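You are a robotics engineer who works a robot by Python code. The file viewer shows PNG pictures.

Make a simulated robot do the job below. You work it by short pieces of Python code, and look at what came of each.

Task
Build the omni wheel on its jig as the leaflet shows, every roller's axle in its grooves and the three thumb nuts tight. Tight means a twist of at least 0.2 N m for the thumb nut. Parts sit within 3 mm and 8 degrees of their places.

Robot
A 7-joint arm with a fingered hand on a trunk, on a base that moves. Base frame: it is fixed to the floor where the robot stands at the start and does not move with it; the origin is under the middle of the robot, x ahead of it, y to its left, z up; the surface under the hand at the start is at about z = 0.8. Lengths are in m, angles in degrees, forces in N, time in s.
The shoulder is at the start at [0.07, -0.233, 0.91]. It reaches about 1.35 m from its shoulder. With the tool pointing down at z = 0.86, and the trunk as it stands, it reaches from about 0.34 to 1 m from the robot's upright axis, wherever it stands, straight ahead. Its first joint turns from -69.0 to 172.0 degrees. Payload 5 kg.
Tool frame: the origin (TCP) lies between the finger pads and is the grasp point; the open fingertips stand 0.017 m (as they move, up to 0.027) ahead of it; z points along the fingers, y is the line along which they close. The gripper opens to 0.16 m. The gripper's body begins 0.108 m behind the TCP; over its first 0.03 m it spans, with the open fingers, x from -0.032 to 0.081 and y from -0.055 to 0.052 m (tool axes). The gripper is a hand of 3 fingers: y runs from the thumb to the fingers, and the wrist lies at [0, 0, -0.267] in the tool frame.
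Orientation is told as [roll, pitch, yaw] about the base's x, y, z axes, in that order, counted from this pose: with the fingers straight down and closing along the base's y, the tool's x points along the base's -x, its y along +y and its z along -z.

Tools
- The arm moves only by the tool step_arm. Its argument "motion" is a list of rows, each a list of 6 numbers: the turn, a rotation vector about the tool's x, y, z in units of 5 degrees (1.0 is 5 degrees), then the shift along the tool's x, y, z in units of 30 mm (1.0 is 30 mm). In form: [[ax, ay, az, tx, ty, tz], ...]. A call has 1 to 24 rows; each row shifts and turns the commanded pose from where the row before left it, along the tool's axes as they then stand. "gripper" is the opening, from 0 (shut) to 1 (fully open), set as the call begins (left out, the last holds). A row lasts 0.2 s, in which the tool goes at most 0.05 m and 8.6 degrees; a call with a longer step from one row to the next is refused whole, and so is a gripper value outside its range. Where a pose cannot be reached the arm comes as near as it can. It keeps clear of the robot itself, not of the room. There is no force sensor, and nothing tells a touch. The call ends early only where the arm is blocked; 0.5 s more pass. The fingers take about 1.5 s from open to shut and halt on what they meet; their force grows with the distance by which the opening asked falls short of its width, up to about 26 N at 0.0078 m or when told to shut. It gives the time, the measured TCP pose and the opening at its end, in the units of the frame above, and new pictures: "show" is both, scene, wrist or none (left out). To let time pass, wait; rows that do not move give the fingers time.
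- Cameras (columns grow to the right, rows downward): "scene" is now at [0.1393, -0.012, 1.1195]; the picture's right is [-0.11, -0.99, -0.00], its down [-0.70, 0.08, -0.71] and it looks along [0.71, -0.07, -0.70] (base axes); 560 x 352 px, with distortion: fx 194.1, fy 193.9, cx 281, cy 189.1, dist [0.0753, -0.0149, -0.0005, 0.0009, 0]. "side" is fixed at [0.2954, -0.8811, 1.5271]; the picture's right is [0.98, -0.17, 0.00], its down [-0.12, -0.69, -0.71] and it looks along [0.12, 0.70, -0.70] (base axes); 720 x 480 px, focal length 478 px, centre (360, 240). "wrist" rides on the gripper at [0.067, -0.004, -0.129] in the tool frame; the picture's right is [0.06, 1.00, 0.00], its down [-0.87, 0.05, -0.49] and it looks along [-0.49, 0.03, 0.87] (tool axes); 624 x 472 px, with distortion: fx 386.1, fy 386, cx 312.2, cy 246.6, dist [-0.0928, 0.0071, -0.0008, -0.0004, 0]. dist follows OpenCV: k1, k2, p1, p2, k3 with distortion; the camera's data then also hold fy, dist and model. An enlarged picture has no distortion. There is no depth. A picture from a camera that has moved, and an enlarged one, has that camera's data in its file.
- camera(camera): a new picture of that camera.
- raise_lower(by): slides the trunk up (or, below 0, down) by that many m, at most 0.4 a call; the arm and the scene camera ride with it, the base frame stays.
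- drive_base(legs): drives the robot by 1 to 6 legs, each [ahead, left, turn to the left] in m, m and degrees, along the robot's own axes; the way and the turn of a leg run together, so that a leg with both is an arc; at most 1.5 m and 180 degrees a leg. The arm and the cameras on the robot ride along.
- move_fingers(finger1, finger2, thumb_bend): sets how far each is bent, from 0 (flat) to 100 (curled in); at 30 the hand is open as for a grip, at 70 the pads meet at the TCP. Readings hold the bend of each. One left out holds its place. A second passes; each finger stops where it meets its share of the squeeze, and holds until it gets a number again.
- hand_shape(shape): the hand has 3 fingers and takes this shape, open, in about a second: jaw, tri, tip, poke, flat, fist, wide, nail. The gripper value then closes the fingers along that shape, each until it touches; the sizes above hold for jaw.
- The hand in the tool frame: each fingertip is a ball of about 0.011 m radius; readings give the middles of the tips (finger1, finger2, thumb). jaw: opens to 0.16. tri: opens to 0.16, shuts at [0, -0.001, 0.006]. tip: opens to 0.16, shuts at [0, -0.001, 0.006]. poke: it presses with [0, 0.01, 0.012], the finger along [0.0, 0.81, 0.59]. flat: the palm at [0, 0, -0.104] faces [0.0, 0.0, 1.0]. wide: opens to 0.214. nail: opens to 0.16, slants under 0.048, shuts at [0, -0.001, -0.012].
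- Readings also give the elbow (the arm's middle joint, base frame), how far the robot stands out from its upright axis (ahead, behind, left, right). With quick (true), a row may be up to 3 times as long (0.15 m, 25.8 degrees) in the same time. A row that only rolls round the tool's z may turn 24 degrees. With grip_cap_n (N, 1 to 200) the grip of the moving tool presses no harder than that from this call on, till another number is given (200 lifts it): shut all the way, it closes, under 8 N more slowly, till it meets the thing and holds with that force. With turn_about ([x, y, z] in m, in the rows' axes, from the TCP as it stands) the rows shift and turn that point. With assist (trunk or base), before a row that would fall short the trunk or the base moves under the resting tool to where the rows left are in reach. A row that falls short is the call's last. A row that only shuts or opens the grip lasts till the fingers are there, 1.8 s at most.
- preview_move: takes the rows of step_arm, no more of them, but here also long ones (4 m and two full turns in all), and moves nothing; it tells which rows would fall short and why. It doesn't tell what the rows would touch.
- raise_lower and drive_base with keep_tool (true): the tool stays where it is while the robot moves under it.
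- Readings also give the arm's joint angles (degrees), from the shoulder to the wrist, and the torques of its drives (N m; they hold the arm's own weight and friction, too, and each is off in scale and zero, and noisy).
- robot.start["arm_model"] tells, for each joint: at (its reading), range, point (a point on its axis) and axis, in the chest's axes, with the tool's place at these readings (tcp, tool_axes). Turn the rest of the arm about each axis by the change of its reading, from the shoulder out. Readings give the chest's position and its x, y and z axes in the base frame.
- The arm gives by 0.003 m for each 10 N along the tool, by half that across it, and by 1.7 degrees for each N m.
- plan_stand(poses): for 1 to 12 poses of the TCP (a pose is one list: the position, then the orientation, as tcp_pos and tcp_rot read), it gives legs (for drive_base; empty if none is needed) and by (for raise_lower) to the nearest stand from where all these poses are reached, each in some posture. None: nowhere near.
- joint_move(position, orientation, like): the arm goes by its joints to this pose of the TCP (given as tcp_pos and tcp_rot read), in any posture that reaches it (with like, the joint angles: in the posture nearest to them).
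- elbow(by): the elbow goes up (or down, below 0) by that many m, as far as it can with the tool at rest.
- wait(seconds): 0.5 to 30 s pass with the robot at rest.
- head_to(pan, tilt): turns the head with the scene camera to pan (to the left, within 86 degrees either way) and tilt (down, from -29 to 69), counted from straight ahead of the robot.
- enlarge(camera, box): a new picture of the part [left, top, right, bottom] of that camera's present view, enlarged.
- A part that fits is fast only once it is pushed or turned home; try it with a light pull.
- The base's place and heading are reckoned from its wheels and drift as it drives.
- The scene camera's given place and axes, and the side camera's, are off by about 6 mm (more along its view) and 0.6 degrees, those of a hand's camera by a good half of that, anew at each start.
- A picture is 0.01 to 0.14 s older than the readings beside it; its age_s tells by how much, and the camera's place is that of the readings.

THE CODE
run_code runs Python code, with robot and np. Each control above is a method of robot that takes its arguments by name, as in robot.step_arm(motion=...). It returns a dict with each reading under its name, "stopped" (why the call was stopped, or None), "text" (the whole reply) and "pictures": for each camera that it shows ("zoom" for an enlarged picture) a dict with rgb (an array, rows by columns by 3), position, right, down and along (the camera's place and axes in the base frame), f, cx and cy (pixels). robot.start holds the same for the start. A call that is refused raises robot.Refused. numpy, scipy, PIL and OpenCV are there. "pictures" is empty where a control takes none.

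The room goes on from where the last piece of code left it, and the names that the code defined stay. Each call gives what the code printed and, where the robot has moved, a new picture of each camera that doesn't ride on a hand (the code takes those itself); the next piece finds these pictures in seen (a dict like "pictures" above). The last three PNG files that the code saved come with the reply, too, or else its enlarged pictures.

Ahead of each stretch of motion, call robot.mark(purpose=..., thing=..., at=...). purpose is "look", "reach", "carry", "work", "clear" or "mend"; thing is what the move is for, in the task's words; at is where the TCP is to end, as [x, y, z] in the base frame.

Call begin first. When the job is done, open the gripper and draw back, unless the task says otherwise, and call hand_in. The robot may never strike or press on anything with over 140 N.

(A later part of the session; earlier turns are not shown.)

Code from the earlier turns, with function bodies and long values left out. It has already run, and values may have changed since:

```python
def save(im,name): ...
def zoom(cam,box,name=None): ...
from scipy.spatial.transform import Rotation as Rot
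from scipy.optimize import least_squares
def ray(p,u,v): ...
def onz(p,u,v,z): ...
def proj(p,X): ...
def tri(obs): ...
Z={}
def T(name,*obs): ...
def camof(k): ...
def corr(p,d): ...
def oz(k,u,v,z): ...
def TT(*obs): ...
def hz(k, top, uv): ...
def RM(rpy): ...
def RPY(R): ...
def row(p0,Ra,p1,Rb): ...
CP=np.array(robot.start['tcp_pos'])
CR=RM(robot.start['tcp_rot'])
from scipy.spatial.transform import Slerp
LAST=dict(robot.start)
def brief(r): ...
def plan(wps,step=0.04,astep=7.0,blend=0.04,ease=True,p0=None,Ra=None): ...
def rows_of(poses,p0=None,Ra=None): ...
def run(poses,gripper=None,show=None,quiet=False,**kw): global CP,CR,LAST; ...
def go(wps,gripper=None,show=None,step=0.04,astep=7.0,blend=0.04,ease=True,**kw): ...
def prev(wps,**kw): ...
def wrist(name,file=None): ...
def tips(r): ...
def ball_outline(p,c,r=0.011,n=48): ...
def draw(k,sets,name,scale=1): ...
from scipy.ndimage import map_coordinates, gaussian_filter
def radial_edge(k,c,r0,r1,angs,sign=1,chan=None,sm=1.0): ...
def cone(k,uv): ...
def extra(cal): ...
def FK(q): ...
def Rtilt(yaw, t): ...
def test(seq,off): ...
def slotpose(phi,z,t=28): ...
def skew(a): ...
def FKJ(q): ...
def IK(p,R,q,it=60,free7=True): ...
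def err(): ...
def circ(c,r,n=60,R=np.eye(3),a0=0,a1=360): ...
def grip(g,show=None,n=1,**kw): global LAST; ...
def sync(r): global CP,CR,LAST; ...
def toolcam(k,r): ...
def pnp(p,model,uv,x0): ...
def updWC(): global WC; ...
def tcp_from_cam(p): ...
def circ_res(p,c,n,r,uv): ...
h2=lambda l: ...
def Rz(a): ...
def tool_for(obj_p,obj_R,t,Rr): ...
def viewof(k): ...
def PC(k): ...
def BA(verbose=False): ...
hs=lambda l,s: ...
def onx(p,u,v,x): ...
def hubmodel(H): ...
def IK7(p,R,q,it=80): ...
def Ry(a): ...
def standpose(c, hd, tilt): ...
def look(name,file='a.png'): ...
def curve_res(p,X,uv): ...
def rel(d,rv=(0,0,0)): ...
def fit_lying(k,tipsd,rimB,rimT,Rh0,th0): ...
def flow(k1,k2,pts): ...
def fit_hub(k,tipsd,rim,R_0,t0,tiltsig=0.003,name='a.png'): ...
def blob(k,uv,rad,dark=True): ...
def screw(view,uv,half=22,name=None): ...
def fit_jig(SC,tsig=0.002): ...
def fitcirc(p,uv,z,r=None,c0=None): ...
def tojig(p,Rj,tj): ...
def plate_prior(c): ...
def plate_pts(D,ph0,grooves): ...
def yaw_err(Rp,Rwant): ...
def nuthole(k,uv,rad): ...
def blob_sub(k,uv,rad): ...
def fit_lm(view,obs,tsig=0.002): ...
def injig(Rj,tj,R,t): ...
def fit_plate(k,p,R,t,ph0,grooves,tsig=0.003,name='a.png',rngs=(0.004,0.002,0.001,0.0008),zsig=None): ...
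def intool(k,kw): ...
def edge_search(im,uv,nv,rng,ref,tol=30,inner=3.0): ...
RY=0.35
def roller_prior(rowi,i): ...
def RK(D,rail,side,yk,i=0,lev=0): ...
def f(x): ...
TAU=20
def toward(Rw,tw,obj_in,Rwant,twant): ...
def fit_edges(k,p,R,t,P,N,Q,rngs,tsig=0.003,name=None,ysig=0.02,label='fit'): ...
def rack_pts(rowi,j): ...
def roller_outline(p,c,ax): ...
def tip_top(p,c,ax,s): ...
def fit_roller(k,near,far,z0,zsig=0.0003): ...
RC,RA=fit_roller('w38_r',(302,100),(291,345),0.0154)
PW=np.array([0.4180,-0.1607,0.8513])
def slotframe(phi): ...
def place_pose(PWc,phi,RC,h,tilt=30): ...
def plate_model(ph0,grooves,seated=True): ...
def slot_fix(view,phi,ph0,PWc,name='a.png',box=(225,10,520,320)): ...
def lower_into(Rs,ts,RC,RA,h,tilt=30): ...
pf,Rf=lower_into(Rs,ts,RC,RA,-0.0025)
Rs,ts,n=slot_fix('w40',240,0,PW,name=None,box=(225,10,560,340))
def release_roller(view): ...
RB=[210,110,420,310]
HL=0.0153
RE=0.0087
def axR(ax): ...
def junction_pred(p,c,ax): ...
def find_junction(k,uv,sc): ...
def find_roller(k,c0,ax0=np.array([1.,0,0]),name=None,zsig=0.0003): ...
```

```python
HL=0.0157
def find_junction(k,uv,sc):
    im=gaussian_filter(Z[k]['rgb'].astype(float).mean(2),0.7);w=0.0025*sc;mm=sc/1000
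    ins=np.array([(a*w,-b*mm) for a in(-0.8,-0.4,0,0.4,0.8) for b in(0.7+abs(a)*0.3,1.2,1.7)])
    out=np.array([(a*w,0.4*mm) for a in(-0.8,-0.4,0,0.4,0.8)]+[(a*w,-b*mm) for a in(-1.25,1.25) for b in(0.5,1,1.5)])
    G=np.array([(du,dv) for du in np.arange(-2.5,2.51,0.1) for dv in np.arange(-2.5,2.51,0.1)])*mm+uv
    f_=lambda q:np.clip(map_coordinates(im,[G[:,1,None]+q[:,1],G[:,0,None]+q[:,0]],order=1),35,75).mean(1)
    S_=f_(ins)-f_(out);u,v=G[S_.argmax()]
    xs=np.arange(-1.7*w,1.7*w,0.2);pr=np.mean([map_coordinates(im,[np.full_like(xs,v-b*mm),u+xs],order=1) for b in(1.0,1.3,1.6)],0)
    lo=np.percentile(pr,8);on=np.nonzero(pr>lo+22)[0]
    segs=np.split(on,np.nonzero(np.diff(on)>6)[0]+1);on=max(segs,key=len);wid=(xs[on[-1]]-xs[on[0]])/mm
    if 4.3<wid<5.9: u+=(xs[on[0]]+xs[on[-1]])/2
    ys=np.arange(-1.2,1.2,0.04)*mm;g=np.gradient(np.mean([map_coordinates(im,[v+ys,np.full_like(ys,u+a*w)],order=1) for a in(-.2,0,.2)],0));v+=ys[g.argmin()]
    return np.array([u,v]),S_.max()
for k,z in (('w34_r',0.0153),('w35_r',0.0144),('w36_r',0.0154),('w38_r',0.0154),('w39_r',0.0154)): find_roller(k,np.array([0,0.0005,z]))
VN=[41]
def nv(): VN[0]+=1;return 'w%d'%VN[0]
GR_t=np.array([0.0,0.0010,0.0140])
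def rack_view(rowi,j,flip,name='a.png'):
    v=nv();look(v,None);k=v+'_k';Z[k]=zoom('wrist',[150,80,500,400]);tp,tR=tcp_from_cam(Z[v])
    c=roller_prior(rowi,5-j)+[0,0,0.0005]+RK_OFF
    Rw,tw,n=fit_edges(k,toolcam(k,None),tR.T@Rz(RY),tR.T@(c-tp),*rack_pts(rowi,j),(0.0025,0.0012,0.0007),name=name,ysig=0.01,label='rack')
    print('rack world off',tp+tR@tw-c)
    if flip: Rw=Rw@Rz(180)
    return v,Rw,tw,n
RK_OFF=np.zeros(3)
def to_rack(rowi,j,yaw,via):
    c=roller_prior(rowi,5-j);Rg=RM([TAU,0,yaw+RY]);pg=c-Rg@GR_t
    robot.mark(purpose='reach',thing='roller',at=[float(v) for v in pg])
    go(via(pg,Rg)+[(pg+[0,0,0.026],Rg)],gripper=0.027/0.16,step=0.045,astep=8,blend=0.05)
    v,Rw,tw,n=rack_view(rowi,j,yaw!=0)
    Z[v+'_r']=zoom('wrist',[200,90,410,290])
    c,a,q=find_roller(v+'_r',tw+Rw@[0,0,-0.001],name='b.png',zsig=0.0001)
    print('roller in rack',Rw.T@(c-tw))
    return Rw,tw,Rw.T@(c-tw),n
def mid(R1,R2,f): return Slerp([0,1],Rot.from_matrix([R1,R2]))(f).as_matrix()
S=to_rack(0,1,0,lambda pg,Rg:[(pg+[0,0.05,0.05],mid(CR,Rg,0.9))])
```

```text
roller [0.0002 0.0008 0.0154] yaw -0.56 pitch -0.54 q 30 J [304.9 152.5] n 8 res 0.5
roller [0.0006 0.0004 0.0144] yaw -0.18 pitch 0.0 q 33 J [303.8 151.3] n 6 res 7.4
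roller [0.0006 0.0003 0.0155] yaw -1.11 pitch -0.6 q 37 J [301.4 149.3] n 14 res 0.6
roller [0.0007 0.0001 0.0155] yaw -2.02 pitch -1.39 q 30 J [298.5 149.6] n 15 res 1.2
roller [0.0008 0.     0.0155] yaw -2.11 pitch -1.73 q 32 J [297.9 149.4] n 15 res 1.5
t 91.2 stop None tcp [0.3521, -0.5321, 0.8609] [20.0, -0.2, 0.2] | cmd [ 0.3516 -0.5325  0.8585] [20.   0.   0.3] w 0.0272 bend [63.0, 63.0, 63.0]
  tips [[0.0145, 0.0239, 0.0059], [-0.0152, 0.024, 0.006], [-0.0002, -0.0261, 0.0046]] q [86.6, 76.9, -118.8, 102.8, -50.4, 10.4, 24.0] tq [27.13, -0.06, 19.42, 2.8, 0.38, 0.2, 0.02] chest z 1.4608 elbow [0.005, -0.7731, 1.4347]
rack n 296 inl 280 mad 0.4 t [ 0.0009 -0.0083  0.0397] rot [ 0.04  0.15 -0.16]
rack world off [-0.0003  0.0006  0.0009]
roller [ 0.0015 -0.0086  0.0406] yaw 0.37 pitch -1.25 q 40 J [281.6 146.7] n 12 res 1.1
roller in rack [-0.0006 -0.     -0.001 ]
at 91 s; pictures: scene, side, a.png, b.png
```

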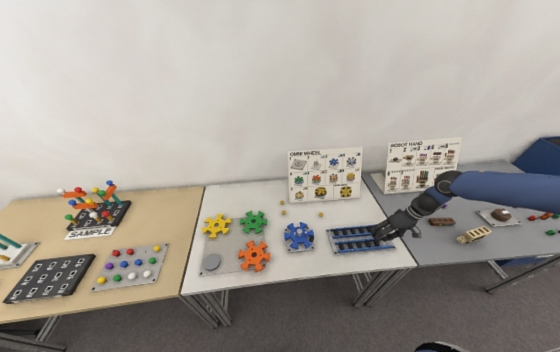

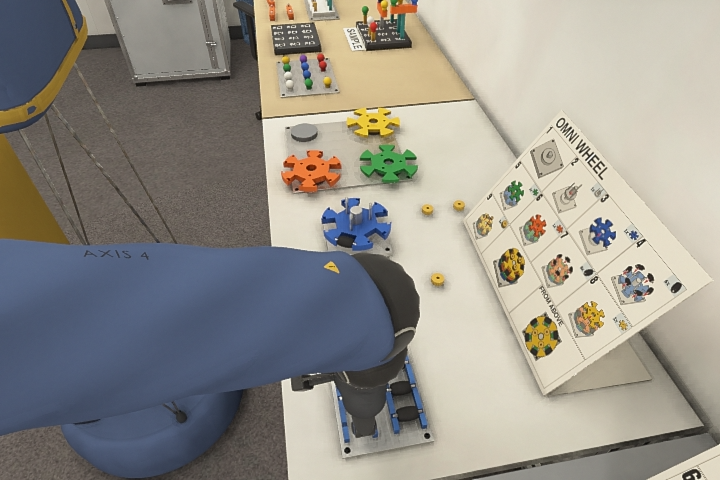

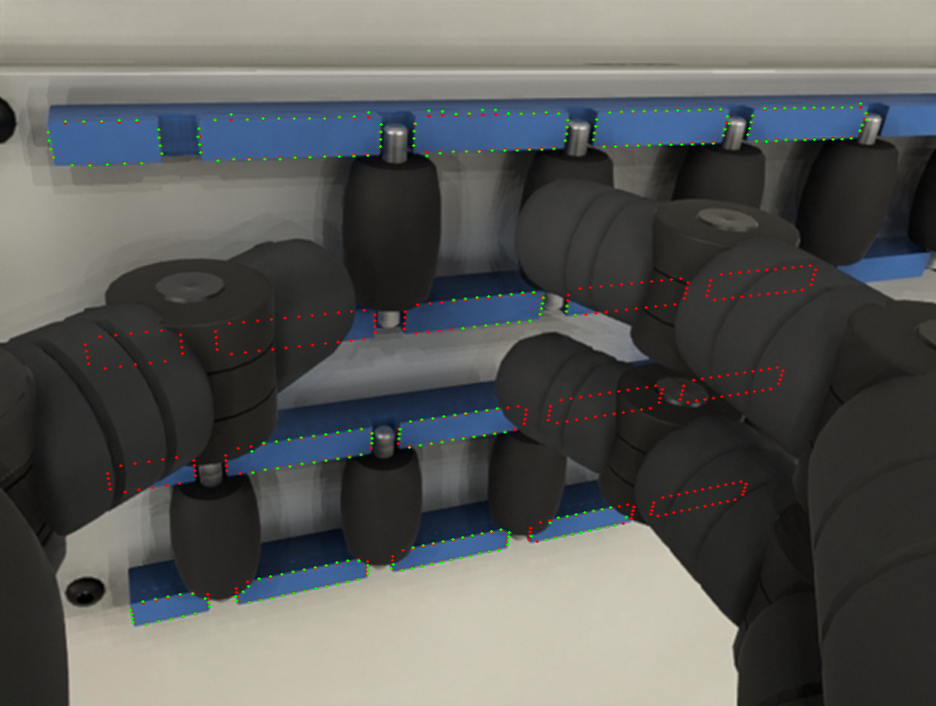

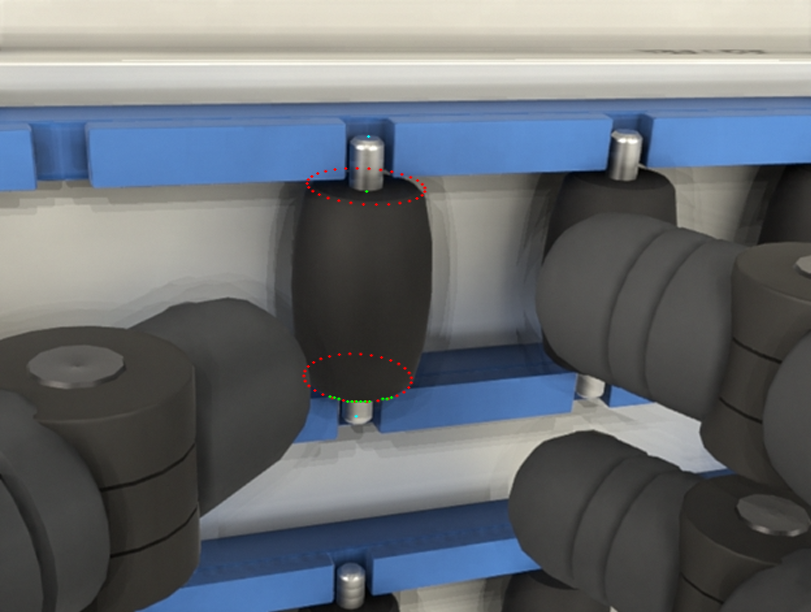

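```python
HL=0.0156
def find_junction(k,uv,sc):
    im=gaussian_filter(Z[k]['rgb'].astype(float).mean(2),0.7);w=0.0025*sc;mm=sc/1000
    ins=np.array([(a*w,-b*mm) for a in(-0.8,-0.4,0,0.4,0.8) for b in(0.7+abs(a)*0.3,1.2,1.7)])
    out=np.array([(a*w,0.4*mm) for a in(-0.8,-0.4,0,0.4,0.8)]+[(a*w,-b*mm) for a in(-1.25,1.25) for b in(0.5,1,1.5)])
    G=np.array([(du,dv) for du in np.arange(-2.5,2.51,0.1) for dv in np.arange(-2.5,2.51,0.1)])*mm+uv
    f_=lambda q:np.clip(map_coordinates(im,[G[:,1,None]+q[:,1],G[:,0,None]+q[:,0]],order=1),35,75).mean(1)
    S_=f_(ins)-f_(out);u,v=G[S_.argmax()]
    xs=np.arange(-1.7*w,1.7*w,0.2);pr=np.mean([map_coordinates(im,[np.full_like(xs,v-b*mm),u+xs],order=1) for b in(1.0,1.3,1.6)],0)
    g=np.gradient(np.clip(pr,0,110));gl=np.where(abs(xs+w)<0.5*w,g,0);gr=np.where(abs(xs-w)<0.5*w,-g,0);a,b=xs[gl.argmax()],xs[gr.argmax()]
    u+=(a+b)/2 if 4.6<(b-a)/mm<5.5 else (a+w if gl.max()>gr.max() else b-w)
    ys=np.arange(-1.2,1.2,0.04)*mm;g=np.gradient(np.mean([map_coordinates(im,[v+ys,np.full_like(ys,u+a*w)],order=1) for a in(-.2,0,.2)],0));v+=ys[g.argmin()]
    return np.array([u,v]),S_.max()
for k,z in (('w36_r',0.0154),('w38_r',0.0154),('w39_r',0.0154)): find_roller(k,np.array([0,0.0005,z]))
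GR_t=np.array([0.0003,0.0008,0.0139])
def take_roller(S,rowi,j,flip,phi,PWc):
    global RC,RA,W_GRIP
    Rw,tw,cr,n=S;assert n>100 and abs(cr[0])<0.003 and abs(cr[1])<0.002
    pg,Rg=toward(Rw,tw,np.array([cr[0],cr[1],-0.001]),RM([TAU,0,0]).T,GR_t)
    go([(pg+[0,0,0.012],Rg),(pg,Rg)],step=0.012,blend=0.004,quiet=True)
    for it in range(3):
        v,Rw,tw,n=rack_view(rowi,j,flip,name=None);c=Rw@[cr[0],cr[1],-0.001]+tw;d=Rw.T@(c-GR_t);print('left to go',d)
        if n>60 and (d[2]<-0.0006 or abs(d[0])>0.0008 or abs(d[1])>0.0015) and it<2: go([(CP+CR@(Rw@[d[0],d[1],min(d[2],0)]),CR)],quiet=True)
        else: break
    r=grip(0,grip_cap_n=8);w0=r['grip_width']
    Z[v+'_g']=zoom('wrist',RB);c1,a1,q=find_roller(v+'_g',c)
    robot.mark(purpose='carry',thing='roller',at=[float(x) for x in place_pose(PWc,phi,c,-0.0025)[0]])
    r=go([(CP+[0,0,0.012],CR)],step=0.005);W_GRIP=r['grip_width']
    Z[v+'_l']=zoom('wrist',RB);dz=(w0-W_GRIP)*0.7
    RC,RA,q=find_roller(v+'_l',c+[0,0,max(0,dz)],name='a.png');print('width',w0,W_GRIP)
    assert W_GRIP>0.008 and q>15
take_roller(S,0,1,False,180,PW)
```

```text
roller [0.0006 0.0003 0.0154] yaw -0.7 pitch 0.05 q 37 J [301.8 149.5] n 14 res 0.4
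roller [0.0007 0.     0.0154] yaw -0.97 pitch -0.28 q 30 J [300.  149.4] n 14 res 1.0
roller [0.0007 0.0003 0.0155] yaw -1.44 pitch -0.8 q 32 J [300.5 149.6] n 14 res 0.8
rack n 270 inl 249 mad 0.44 t [-0.0007  0.0014  0.0125] rot [ 0.09  0.18 -0.14]
rack world off [0.0005 0.0002 0.0001]
left to go [0.0004 0.0001 0.0005]
t 94.0 stop None tcp [0.3512, -0.5327, 0.8317] [20.2, 0.3, 0.7] | cmd [ 0.3504 -0.5322  0.8302] [19.9  0.4  0.4] w 0.0102 bend [67.0, 67.0, 68.0]
  tips [[0.0146, 0.0157, 0.0064], [-0.0145, 0.0164, 0.0073], [-0.0007, -0.0157, 0.0049]] q [85.9, 75.0, -121.7, 100.8, -47.4, 11.1, 23.4] tq [27.4, 1.0, 17.22, 2.93, 0.17, -0.06, -0.12] chest z 1.4578 elbow [0.0235, -0.7674, 1.4289]
roller [0.0001 0.0013 0.0135] yaw -0.37 pitch -0.77 q 34 J [308.4 157.4] n 9 res 0.7
t 95.1 stop None tcp [0.3518, -0.5323, 0.8437] [20.0, 0.4, 0.6] | cmd [ 0.3504 -0.5322  0.8422] [19.9  0.4  0.4] w 0.0101 bend [67.0, 67.0, 68.0]
  tips [[0.0146, 0.0157, 0.0064], [-0.0145, 0.0164, 0.0073], [-0.0007, -0.0157, 0.0049]] q [86.8, 75.5, -121.1, 101.7, -48.9, 10.7, 23.8] tq [27.74, 1.68, 18.97, 0.68, 0.42, 0.29, -0.03] chest z 1.4578 elbow [0.0171, -0.7694, 1.4266]
roller [0.0003 0.0013 0.0136] yaw -1.17 pitch -0.99 q 36 J [307.2 156.4] n 15 res 10.6
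width 0.0102 0.0101
at 95 s; pictures: scene, side, a.png
```

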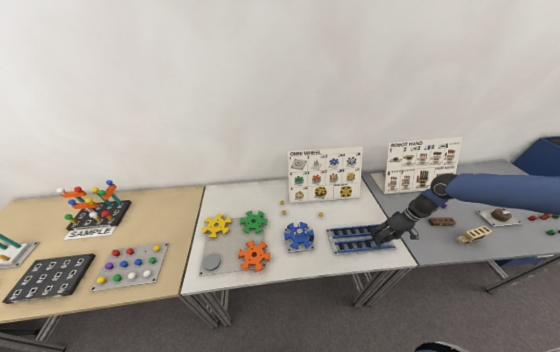

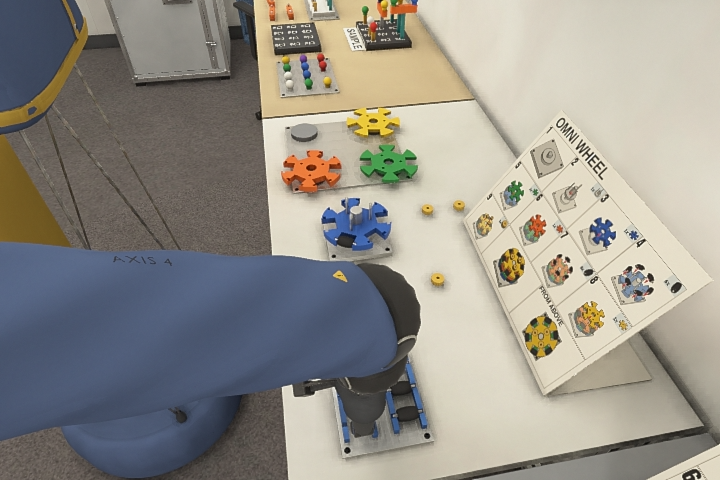

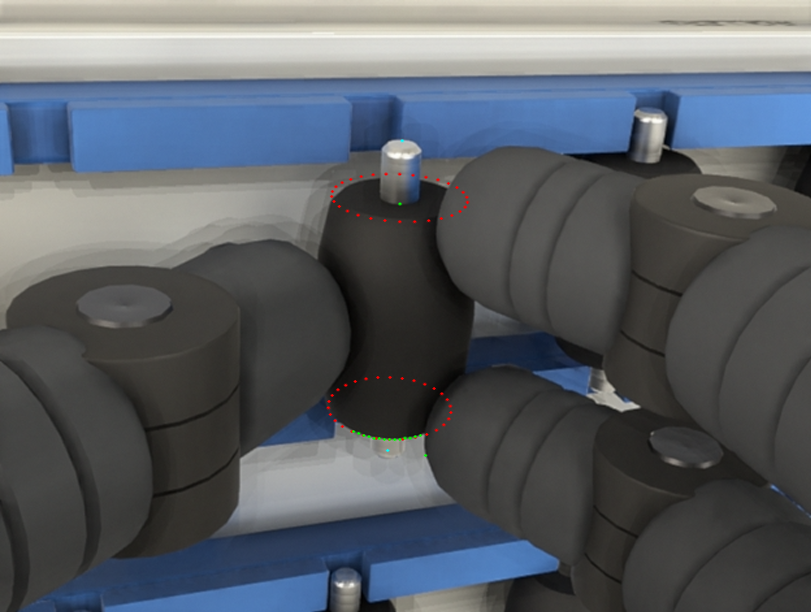

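```python
def carry_roller(phi,ph0,PWc,via,tilt=30):
    global RC,RA
    p1,R1_=place_pose(PWc,phi,RC,0.016,tilt)
    go(via(p1,R1_)+[(p1,R1_)],step=0.035,astep=8,blend=0.04)
    v=nv();look(v,None);Z[v+'_r']=zoom('wrist',RB)
    assert abs(LAST['grip_width']-W_GRIP)<0.0015
    c,a,q=find_roller(v+'_r',RC,name='b.png');assert q>15 and np.linalg.norm(c-RC)<0.0012
    RC,RA=(c+RC)/2,(a+RA)/2
    Rs,ts,n=slot_fix(v,phi,ph0,PWc,box=(225,10,540,330));print('roller in slot frame',Rs.T@(RC-ts),'axis',Rs.T@RA)
    return Rs,ts,n
def seat_roller(T_,phi,ph0,PWc):
    Rs,ts,n=T_;assert n>50
    fh=(Rs.T@(np.array([0,0.0155,0.0063])-RC))[2];h=max(-0.0028,0.0110-fh);print('h',round(h,4))
    pf,Rf=lower_into(Rs,ts,RC,np.array([1,RA[1]*0.7,0]),h)
    go([(pf+[0,0,0.009],Rf),(pf,Rf)],step=0.006,blend=0.003)
    v=nv();look(v,None);Z[v+'_r']=zoom('wrist',RB,'b.png')
    Rs,ts,n=slot_fix(v,phi,ph0,PWc,name=None,box=(225,10,560,340))
    c,a,q=find_roller(v+'_r',RC);d=Rs.T@(c-ts);print('roller in slot frame',d,'axis',Rs.T@a)
    return d,n
def outv(phi): return Rz(phi)@[1.,0,0]
T_=carry_roller(180,0,PW,lambda p1,R:[(CP+[0,0.02,0.04],mid(CR,R,0.1)),(p1+[-0.006,-0.04,0.015],mid(CR,R,0.95))])
```

```text
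t 98.9 stop None tcp [0.347, -0.1617, 0.8799] [29.7, -0.1, -89.4] | cmd [ 0.3461 -0.1614  0.8784] [ 30.    0.  -89.7] w 0.0097 bend [68.0, 67.0, 68.0]
  tips [[0.0146, 0.0157, 0.0064], [-0.0149, 0.016, 0.007], [-0.0007, -0.0157, 0.0049]] q [57.1, 42.9, -90.2, 130.5, -84.9, -62.8, 173.9] tq [34.37, 7.24, 17.48, 11.17, 0.24, -1.11, -0.03] chest z 1.4603 elbow [0.2148, -0.5881, 1.2226]
roller [0.0012 0.0011 0.013 ] yaw -0.62 pitch 7.2 q 25 J [306.9 140.6] n 9 res 11.1
plate n 117 inl 115 mad 0.19 t [0.0004 0.0475 0.0598] rot [-0.17 -0.04  0.15]
plate world [ 0.4172 -0.1612  0.8515]
roller in slot frame [0.     0.0006 0.0173] axis [-1.0002  0.0082 -0.0527]
at 99 s; pictures: scene, side, b.png, a.png
```

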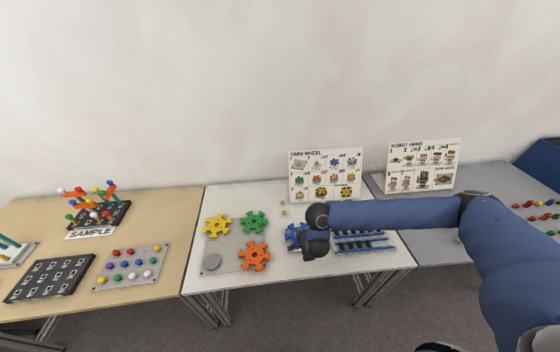

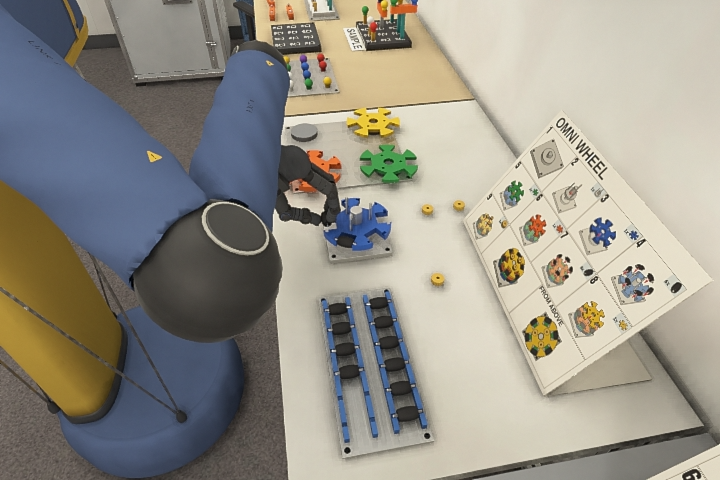

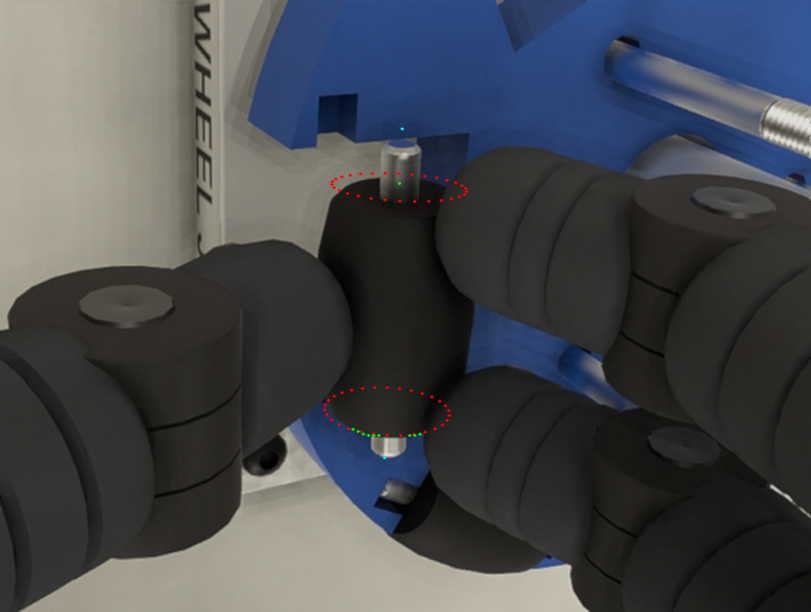

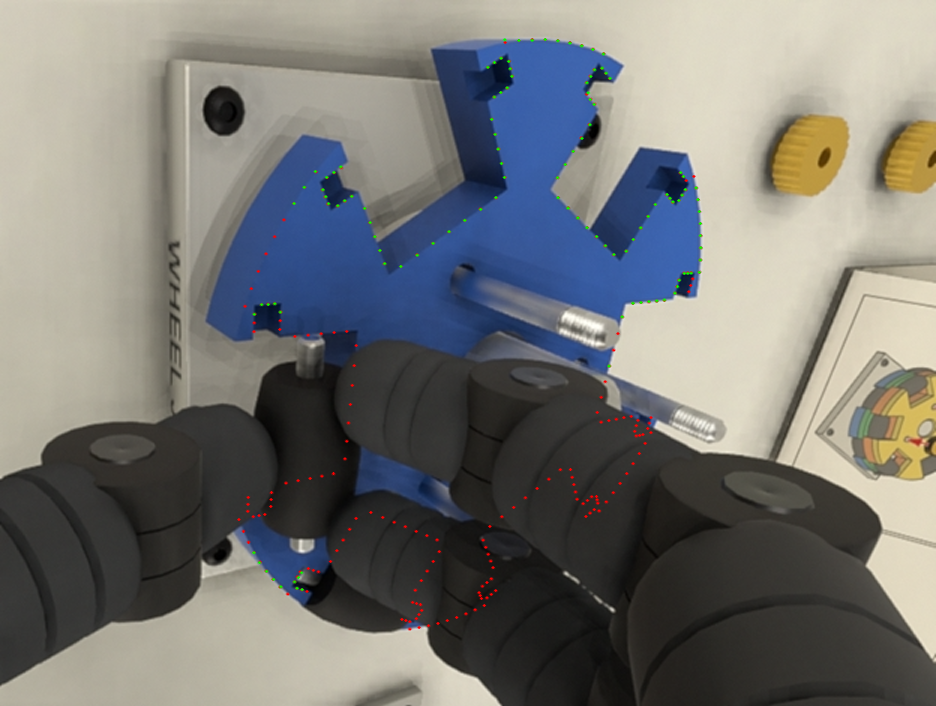

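```python
RC=np.array([0.0002,0.0013,0.0136]);RA=np.array([1,-0.015,0])
def find_junction(k,uv,sc):
    im=gaussian_filter(Z[k]['rgb'].astype(float).mean(2),0.7);w=0.0025*sc;mm=sc/1000
    lo=np.median(map_coordinates(im,[uv[1]+np.linspace(3,8,10)*mm,np.full(10,uv[0]-1*mm)],order=1))
    ins=np.array([(a*w,-b*mm) for a in(-0.8,-0.4,0,0.4,0.8) for b in(0.5+abs(a)*0.3,1.0,1.5)])
    out=np.array([(a*w,0.35*mm) for a in(-0.8,-0.4,0,0.4,0.8)]+[(a*w,-b*mm) for a in(-1.25,1.25) for b in(0.5,1,1.5)])
    G=np.array([(du,dv) for du in np.arange(-2.0,2.01,0.1) for dv in np.arange(-2.0,2.01,0.1)])*mm+uv
    f_=lambda q:np.clip(map_coordinates(im,[G[:,1,None]+q[:,1],G[:,0,None]+q[:,0]],order=1),lo,lo+22).mean(1)
    S_=f_(ins)-f_(out);u,v=G[S_.argmax()]
    xs=np.arange(-1.7*w,1.7*w,0.2);pr=np.mean([map_coordinates(im,[np.full_like(xs,v-b*mm),u+xs],order=1) for b in(1.0,1.3,1.6)],0)
    g=np.gradient(np.clip(pr,0,lo+60));gl=np.where(abs(xs+w)<0.5*w,g,0);gr=np.where(abs(xs-w)<0.5*w,-g,0);a,b=xs[gl.argmax()],xs[gr.argmax()]
    u+=(a+b)/2 if 4.6<(b-a)/mm<5.5 else (a+w if gl.max()>gr.max() else b-w)
    ys=np.arange(-0.8,0.8,0.04)*mm;g=np.gradient(np.mean([map_coordinates(im,[v+ys,np.full_like(ys,u+a*w)],order=1) for a in(-.2,0,.2)],0));v+=ys[g.argmin()]
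    return np.array([u,v]),S_.max()*2
find_roller('w%d_r'%VN[0],RC);find_roller('w39_r',np.array([0,0.0005,0.0154]))
def carry_roller(phi,ph0,PWc,via,tilt=30):
    p1,R1_=place_pose(PWc,phi,RC,0.016,tilt)
    go(via(p1,R1_)+[(p1,R1_)],step=0.035,astep=8,blend=0.04)
    v=nv();look(v,None);Z[v+'_r']=zoom('wrist',RB)
    assert abs(LAST['grip_width']-W_GRIP)<0.0015
    c,a,q=find_roller(v+'_r',RC,name='b.png');print('shift in hand',c-RC)
    Rs,ts,n=slot_fix(v,phi,ph0,PWc,box=(225,10,540,330));print('roller in slot frame',Rs.T@(RC-ts),'axis',Rs.T@RA)
    return Rs,ts,n,np.linalg.norm(c-RC)
def seat_roller(T_,phi,ph0,PWc):
    Rs,ts,n=T_[:3];assert n>50
    fh=(Rs.T@(np.array([0,0.0155,0.0063])-RC))[2];h=max(-0.0028,0.0110-fh);print('h',round(h,4))
    pf,Rf=lower_into(Rs,ts,RC,np.array([1,RA[1]*0.7,0]),h)
    go([(pf+[0,0,0.009],Rf),(pf,Rf)],step=0.006,blend=0.003)
    v=nv();look(v,None);Z[v+'_r']=zoom('wrist',RB,'b.png')
    Rs,ts,n=slot_fix(v,phi,ph0,PWc,name=None,box=(225,10,560,340))
    d=Rs.T@(RC-ts);print('roller in slot frame',d,'axis',Rs.T@RA)
    return d,n
d,n=seat_roller(T_,180,0,PW)
```

```text
roller [0.001  0.0012 0.0131] yaw -1.07 pitch 6.13 q 31 J [307.1 144.4] n 14 res 6.9
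roller [0.0007 0.0002 0.0155] yaw -1.53 pitch -0.77 q 35 J [300.3 149.7] n 14 res 0.9
h -0.0024
t 100.2 stop None tcp [0.3468, -0.1622, 0.8623] [30.2, 0.1, -90.2] | cmd [ 0.3454 -0.1607  0.8589] [ 30.    0.  -90.5] w 0.0098 bend [68.0, 67.0, 68.0]
  tips [[0.0144, 0.0154, 0.0064], [-0.0155, 0.0161, 0.0061], [-0.0007, -0.0157, 0.0049]] q [59.5, 42.7, -95.7, 129.2, -79.0, -64.2, 172.3] tq [34.81, 8.0, 17.7, 8.75, 0.17, -1.8, -0.03] chest z 1.459 elbow [0.2231, -0.5877, 1.2318]
plate n 120 inl 117 mad 0.17 t [0.     0.0571 0.0446] rot [-0.14 -0.01  0.38]
plate world [ 0.4179 -0.1617  0.8513]
roller in slot frame [-0.0011  0.0001 -0.0013] axis [-1.0001  0.0014 -0.0061]
at 100 s; pictures: scene, side, b.png
```

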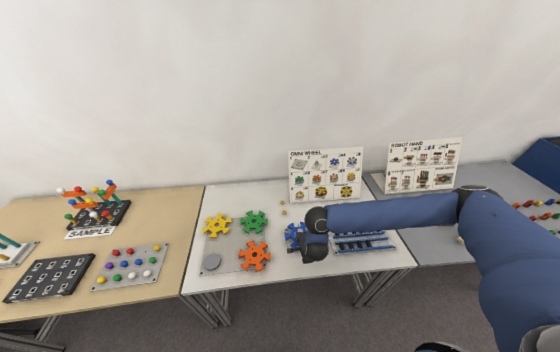

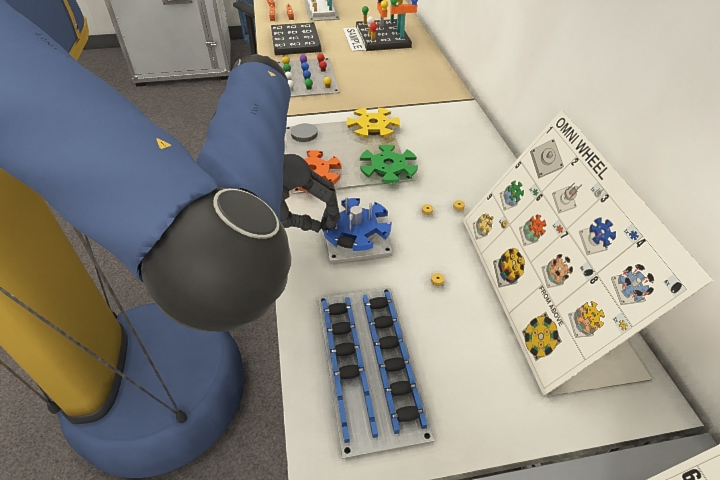

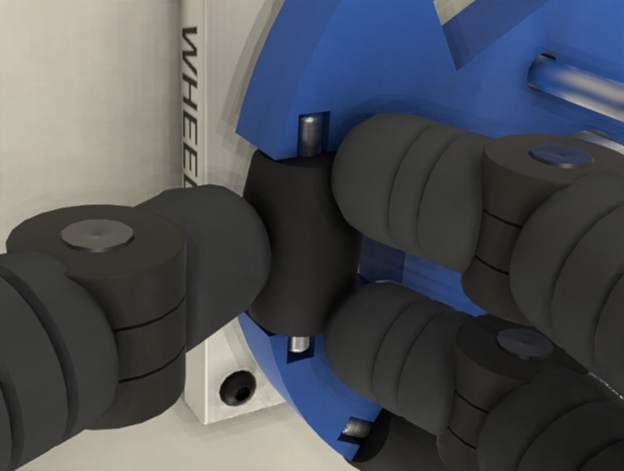

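```python
release_roller(nv())
```

```text
!! time_s: 102.8
tcp_pos: [0.3442, -0.1633, 0.8761]
tcp_rot: [30.0, 0.4, -90.2]
grip_width: 0.0236
shape: jaw
bend: [64.0, 64.0, 64.0]
fingertips: [[0.0153, 0.0222, 0.0065], [-0.0145, 0.0215, 0.0056], [-0.0003, -0.0242, 0.0047]]
joint angles: [56.0, 43.1, -89.4, 130.5, -84.9, -63.7, 174.0]
joint torques: [31.59, 9.17, 16.63, 11.42, 0.08, -1.26, -0.05]
elbow: [0.2119, -0.5905, 1.2201]
out of reach, approached as far as the arm can: row 5 (row 5: joint 5, 7 at its end (1 is at the shoulder); short by 0.01 m and 0.0 degrees)
joints allow a turn about the tool's z of: [0.0, -350.0]
trunk travel left (down, up): [-0.85, 0.09]
robot x, y, heading: [-0.2214, -0.0049, -0.0]
stands out: [0.61, 0.28, 0.28, 0.674]
chest position: [-0.2163, -0.0059, 1.461]
chest axes: [[1.0, -0.0001, -0.0035], [0.0001, 1.0, 0.004], [0.0035, -0.004, 1.0]]
head pan, tilt: [-6.1, 44.5]
t 102.8 stop None tcp [0.3442, -0.1633, 0.8761] [30.0, 0.4, -90.2] | cmd [ 0.3404 -0.1607  0.8889] [ 30.    0.  -90.5] w 0.0236 bend [64.0, 64.0, 64.0]
  tips [[0.0153, 0.0222, 0.0065], [-0.0145, 0.0215, 0.0056], [-0.0003, -0.0242, 0.0047]] q [56.0, 43.1, -89.4, 130.5, -84.9, -63.7, 174.0] tq [31.59, 9.17, 16.63, 11.42, 0.08, -1.26, -0.05] chest z 1.461 elbow [0.2119, -0.5905, 1.2201]
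Traceback (most recent call last):
  File "code97", line 2, in <module>
    release_roller(nv())
    ~~~~~~~~~~~~~~^^^^^^
  File "code91", line 5, in release_roller
    run([(CP,CR),(CP,CR)]+plan([(CP+[0,0,0.03]+out*0.005,CR)],step=0.015),gripper=0.0235/0.16)
    ~~~^^^^^^^^^^^^^^^^^^^^^^^^^^^^^^^^^^^^^^^^^^^^^^^^^^^^^^^^^^^^^^^^^^^^^^^^^^^^^^^^^^^^^^^
  File "code19", line 51, in run
    print('!!',r['text']); brief(r); raise RuntimeError('move fell short')
                                     ^^^^^^^^^^^^^^^^^^^^^^^^^^^^^^^^^^^^^
RuntimeError: move fell short
at 103 s; pictures: scene, side
```

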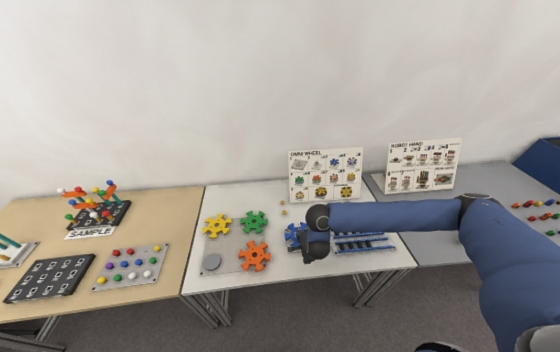

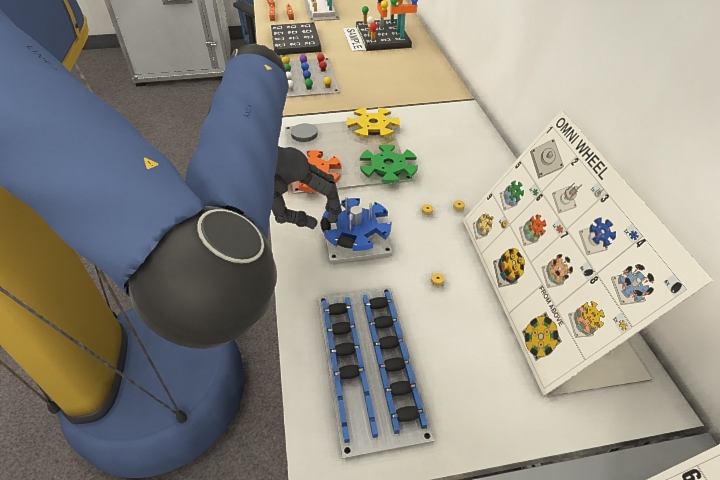

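```python
v=nv();look(v,None);Z[v+'_r']=zoom('wrist',[190,70,420,300],'c.png')
r=robot.preview_move(motion=[[0]*6]);print(r['text']);print(tips(LAST))
```

```text
every row is in reach
fingertips at the last pose, as now bent (base frame): [[0.366, -0.147, 0.882], [0.366, -0.177, 0.882], [0.325, -0.162, 0.86]]
[[ 0.3667 -0.1481  0.8817]
 [ 0.3656 -0.1779  0.8819]
 [ 0.3256 -0.1634  0.8599]]
at 103 s; pictures: scene, side, c.png
```

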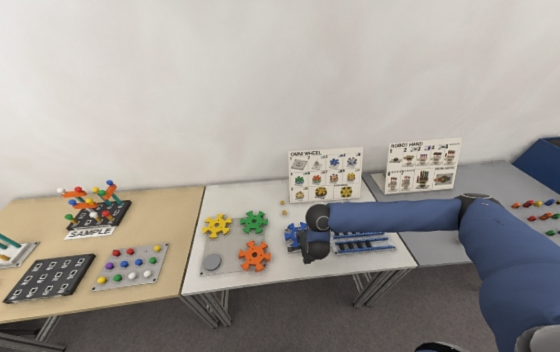

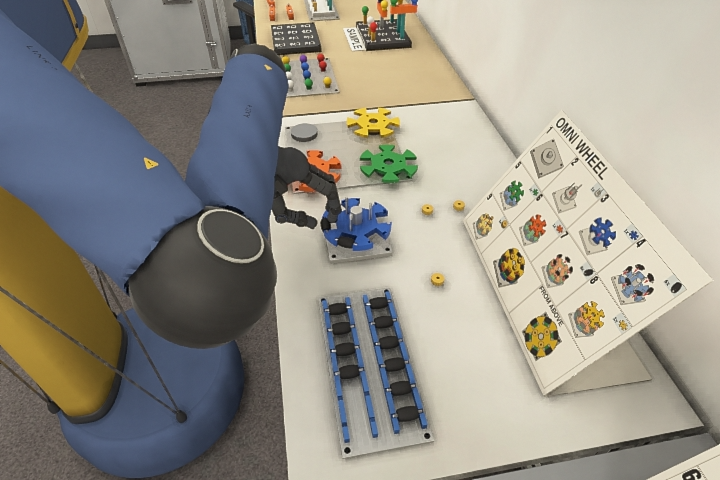

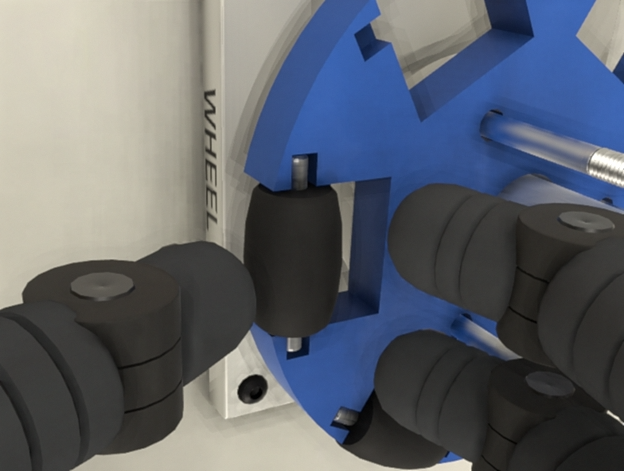

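```python
CP=np.array([0.3438,-0.1622,0.8760]);CR=RM([30,0.2,-90.3])
via=lambda pg,Rg:[(CP+[-0.002,-0.005,0.025],mid(CR,Rg,0.15)),(pg+[0,0.06,0.06],mid(CR,Rg,0.9))]
c=roller_prior(0,3);Rg=RM([TAU,0,RY]);prev(via(c-Rg@GR_t,Rg),step=0.045,astep=8,blend=0.05)
S=to_rack(0,2,0,via)
take_roller(S,0,2,False,300,PW)
```

```text
12 every row is in reach
fingertips at the last pose, as now bent (base frame): [[0.341, -0.404, 0.893], [0.37, -0.409, 0.895], [0.349, -0.449, 0.879]]
t 105.8 stop None tcp [0.3528, -0.4874, 0.8585] [20.5, -0.1, 0.4] | cmd [ 0.3516 -0.4892  0.8585] [20.   0.   0.3] w 0.0261 bend [63.0, 63.0, 64.0]
  tips [[0.0158, 0.024, 0.0077], [-0.0152, 0.024, 0.0062], [0.0001, -0.0249, 0.0049]] q [58.7, 76.4, -84.7, 105.3, -58.6, 4.8, 24.6] tq [25.87, 19.7, 21.07, 6.24, 0.44, 0.31, 0.13] chest z 1.4577 elbow [-0.0049, -0.7708, 1.373]
rack n 319 inl 299 mad 0.4 t [ 0.0006 -0.009   0.0369] rot [ 0.18  0.11 -0.06]
rack world off [0.0009 0.0003 0.0013]
roller [ 0.0012 -0.0094  0.0378] yaw 0.26 pitch 0.34 q 38 J [277.  151.6] n 12 res 0.3
roller in rack [-0.0005 -0.0001 -0.001 ]
rack n 272 inl 242 mad 0.43 t [0.0001 0.0016 0.0132] rot [ 0.13  0.09 -0.12]
rack world off [0.0003 0.0004 0.0008]
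left to go [-0.0003  0.0004 -0.0001]
t 108.3 stop None tcp [0.3532, -0.4901, 0.8342] [20.0, 0.2, 0.5] | cmd [ 0.3508 -0.4905  0.8326] [19.7  0.3  0. ] w 0.0103 bend [67.0, 67.0, 67.0]
  tips [[0.0147, 0.0159, 0.0071], [-0.015, 0.0159, 0.0067], [-0.0011, -0.0172, 0.0058]] q [57.0, 75.2, -85.2, 103.5, -57.1, 4.0, 23.7] tq [24.06, 20.92, 18.64, 4.79, -0.04, -0.43, -0.11] chest z 1.4577 elbow [-0.0, -0.7667, 1.364]
roller [0.0008 0.0006 0.0142] yaw -0.93 pitch -0.71 q 24 J [303.1 152.4] n 9 res 0.6
t 109.4 stop None tcp [0.3523, -0.4886, 0.8442] [19.7, 0.0, 0.4] | cmd [ 0.3508 -0.4905  0.8446] [19.7  0.3  0. ] w 0.0095 bend [68.0, 68.0, 67.0]
  tips [[0.0152, 0.015, 0.006], [-0.015, 0.0154, 0.0062], [-0.0011, -0.0172, 0.0058]] q [57.6, 75.8, -84.6, 104.4, -58.0, 4.0, 24.2] tq [26.6, 20.66, 21.05, 4.51, 0.26, 0.26, -0.08] chest z 1.4577 elbow [-0.0037, -0.768, 1.368]
roller [0.0007 0.0001 0.0146] yaw -1.49 pitch 0.4 q 40 J [299.6 150.6] n 15 res 0.9
width 0.0103 0.0095
at 109 s; pictures: scene, side, b.png, a.png
```

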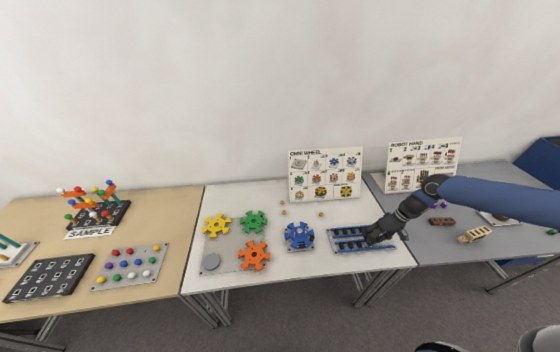

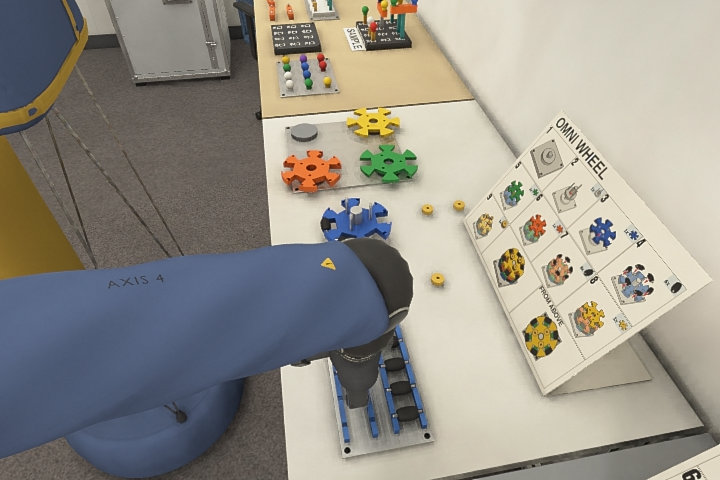

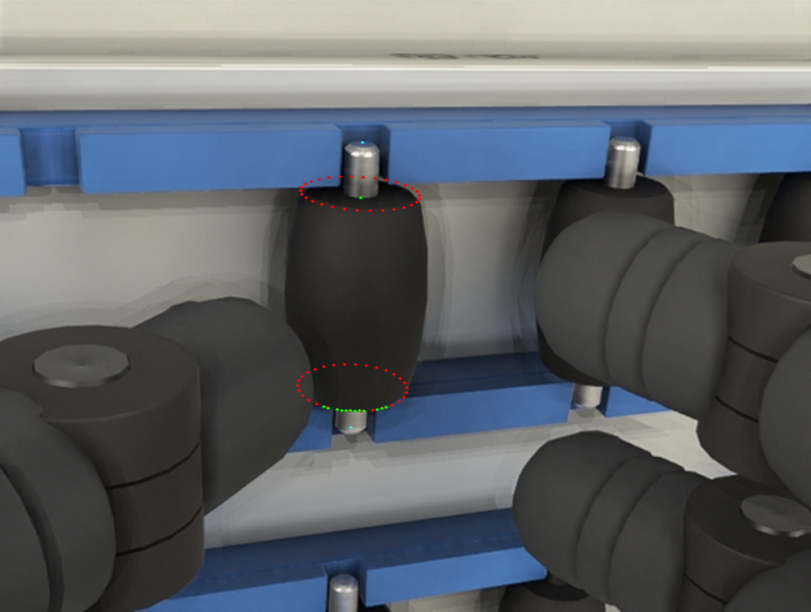

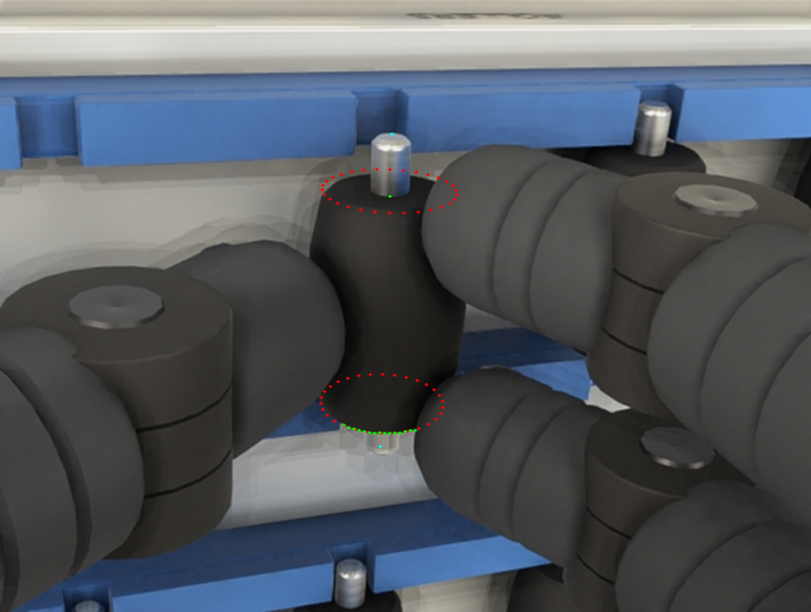

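```python
RC=RC-[0.0003,0,0]
T_=carry_roller(300,0,PW,lambda p1,R:[(CP+[0.005,0.02,0.035],mid(CR,R,0.1)),(p1+[-0.005,-0.04,0.012],mid(CR,R,0.95))])
assert T_[3]<0.0012
d,n=seat_roller(T_,300,0,PW)
```

```text
t 111.9 stop None tcp [0.4553, -0.2221, 0.8797] [30.2, -0.2, 30.3] | cmd [ 0.4543 -0.2221  0.8799] [30.   0.  30.3] w 0.0096 bend [68.0, 68.0, 67.0]
  tips [[0.0152, 0.015, 0.006], [-0.015, 0.0154, 0.0062], [-0.0006, -0.0168, 0.0044]] q [66.6, 48.7, -85.5, 93.7, -71.1, 13.2, 12.1] tq [43.72, 8.28, 20.54, 7.09, 0.4, 0.37, 0.01] chest z 1.4603 elbow [0.2148, -0.6304, 1.3016]
roller [0.0009 0.0001 0.0144] yaw -6.37 pitch 3.39 q 25 J [290.7 147.4] n 15 res 3.7
shift in hand [ 0.0005 -0.     -0.0003]
plate n 133 inl 121 mad 0.21 t [0.0016 0.0461 0.0609] rot [ 0.1  -0.12  0.4 ]
plate world [ 0.4175 -0.1604  0.8507]
roller in slot frame [0.0008 0.0009 0.0168] axis [-1.0001 -0.0122 -0.0182]
h -0.0028
t 113.3 stop None tcp [0.455, -0.2234, 0.8621] [30.3, -0.2, 30.2] | cmd [ 0.4541 -0.2234  0.8603] [30.  -0.  29.8] w 0.0104 bend [68.0, 68.0, 67.0]
  tips [[0.0152, 0.015, 0.006], [-0.015, 0.0154, 0.0062], [-0.0006, -0.0161, 0.0034]] q [65.5, 48.3, -85.8, 92.4, -70.2, 12.8, 10.9] tq [39.42, 6.55, 17.93, 6.36, 0.67, -0.13, 0.13] chest z 1.4604 elbow [0.2161, -0.6292, 1.2953]
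plate n 118 inl 112 mad 0.18 t [0.0006 0.0567 0.0406] rot [7.68 3.38 0.71]
plate world [ 0.4193 -0.1619  0.8552]
roller in slot frame [-0.0007  0.0017  0.0029] axis [-1.0003 -0.0074 -0.0055]
at 113 s; pictures: scene, side, a.png, b.png
```

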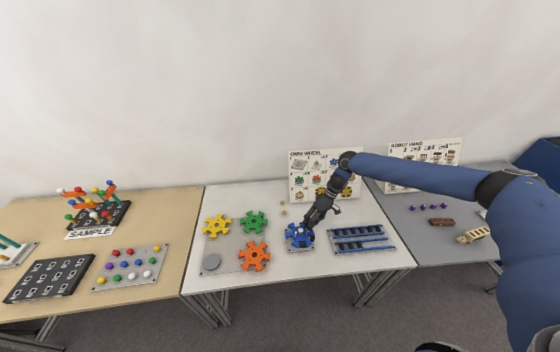

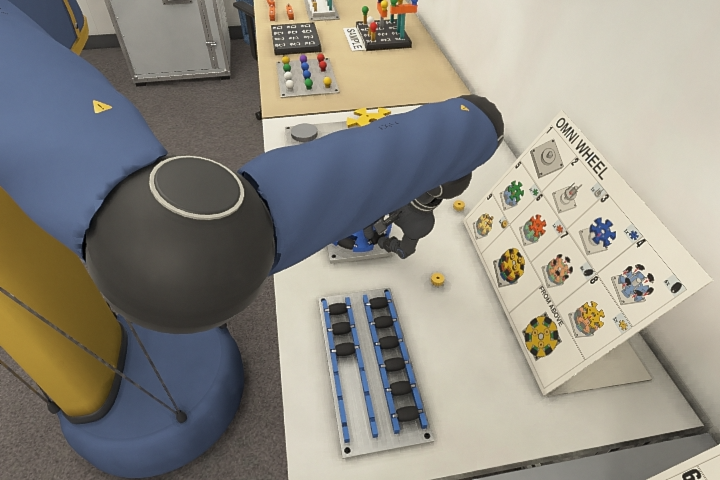

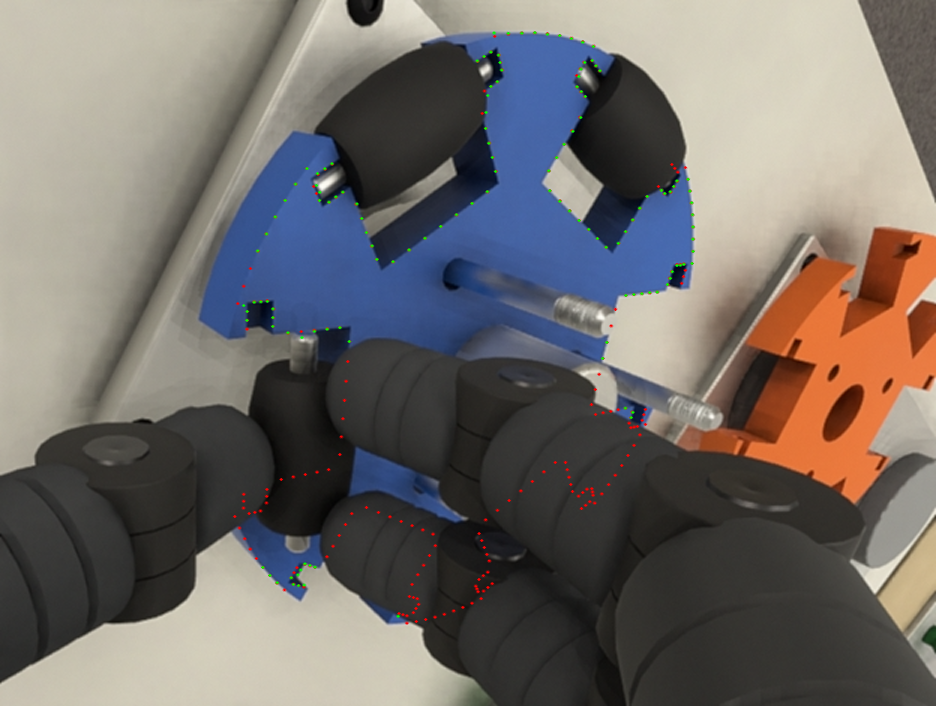

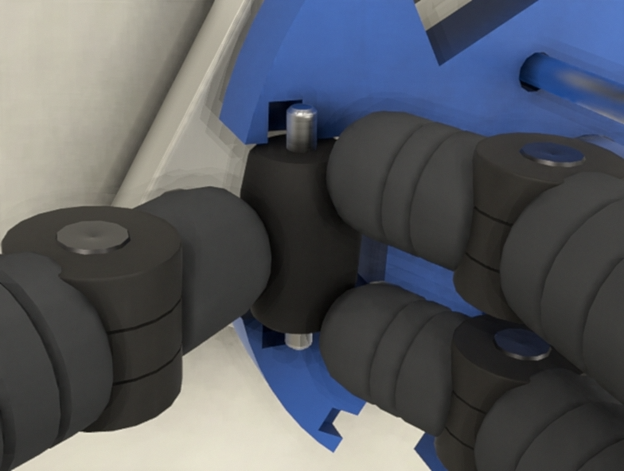

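```python
Z['side_t']=zoom('side',[305,175,405,268],'c.png')
save(Z['w%d'%VN[0]]['rgb'],'a.png')
robot.mark(purpose='mend',thing='roller',at=[float(v) for v in CP+[0,0,0.008]])
r=go([(CP+[0,0,0.008],CR)],step=0.002)
v=nv();look(v,None);Z[v+'_r']=zoom('wrist',RB)
Rs,ts,n=slot_fix(v,300,0,PW,name='b.png',box=(225,10,560,340))
c,a,q=find_roller(v+'_r',RC)
print('roller in slot frame',Rs.T@(RC-ts),Rs.T@(c-ts),'axis',Rs.T@a)
```

```text
t 114.8 stop None tcp [0.454, -0.2226, 0.8686] [30.2, -0.1, 30.2] | cmd [ 0.4541 -0.2234  0.8683] [30.  -0.  29.8] w 0.0104 bend [68.0, 68.0, 67.0]
  tips [[0.0152, 0.015, 0.006], [-0.015, 0.0154, 0.0062], [-0.0006, -0.0161, 0.0034]] q [65.7, 48.5, -85.5, 93.1, -70.5, 12.7, 11.5] tq [42.98, 8.73, 20.21, 4.48, 0.31, 0.64, 0.02] chest z 1.4603 elbow [0.2149, -0.6305, 1.2983]
plate n 115 inl 105 mad 0.21 t [0.0001 0.0525 0.0508] rot [ 0.11 -0.22  0.29]
plate world [ 0.4178 -0.1602  0.8513]
roller [0.0012 0.     0.0141] yaw -1.01 pitch 6.76 q 27 J [299.4 139.5] n 10 res 9.2
roller in slot frame [-0.0008  0.0005  0.0049] [-0.0016  0.0001  0.0053] axis [-0.9998  0.0513 -0.11  ]
at 115 s; pictures: scene, side, c.png, a.png, b.png
```

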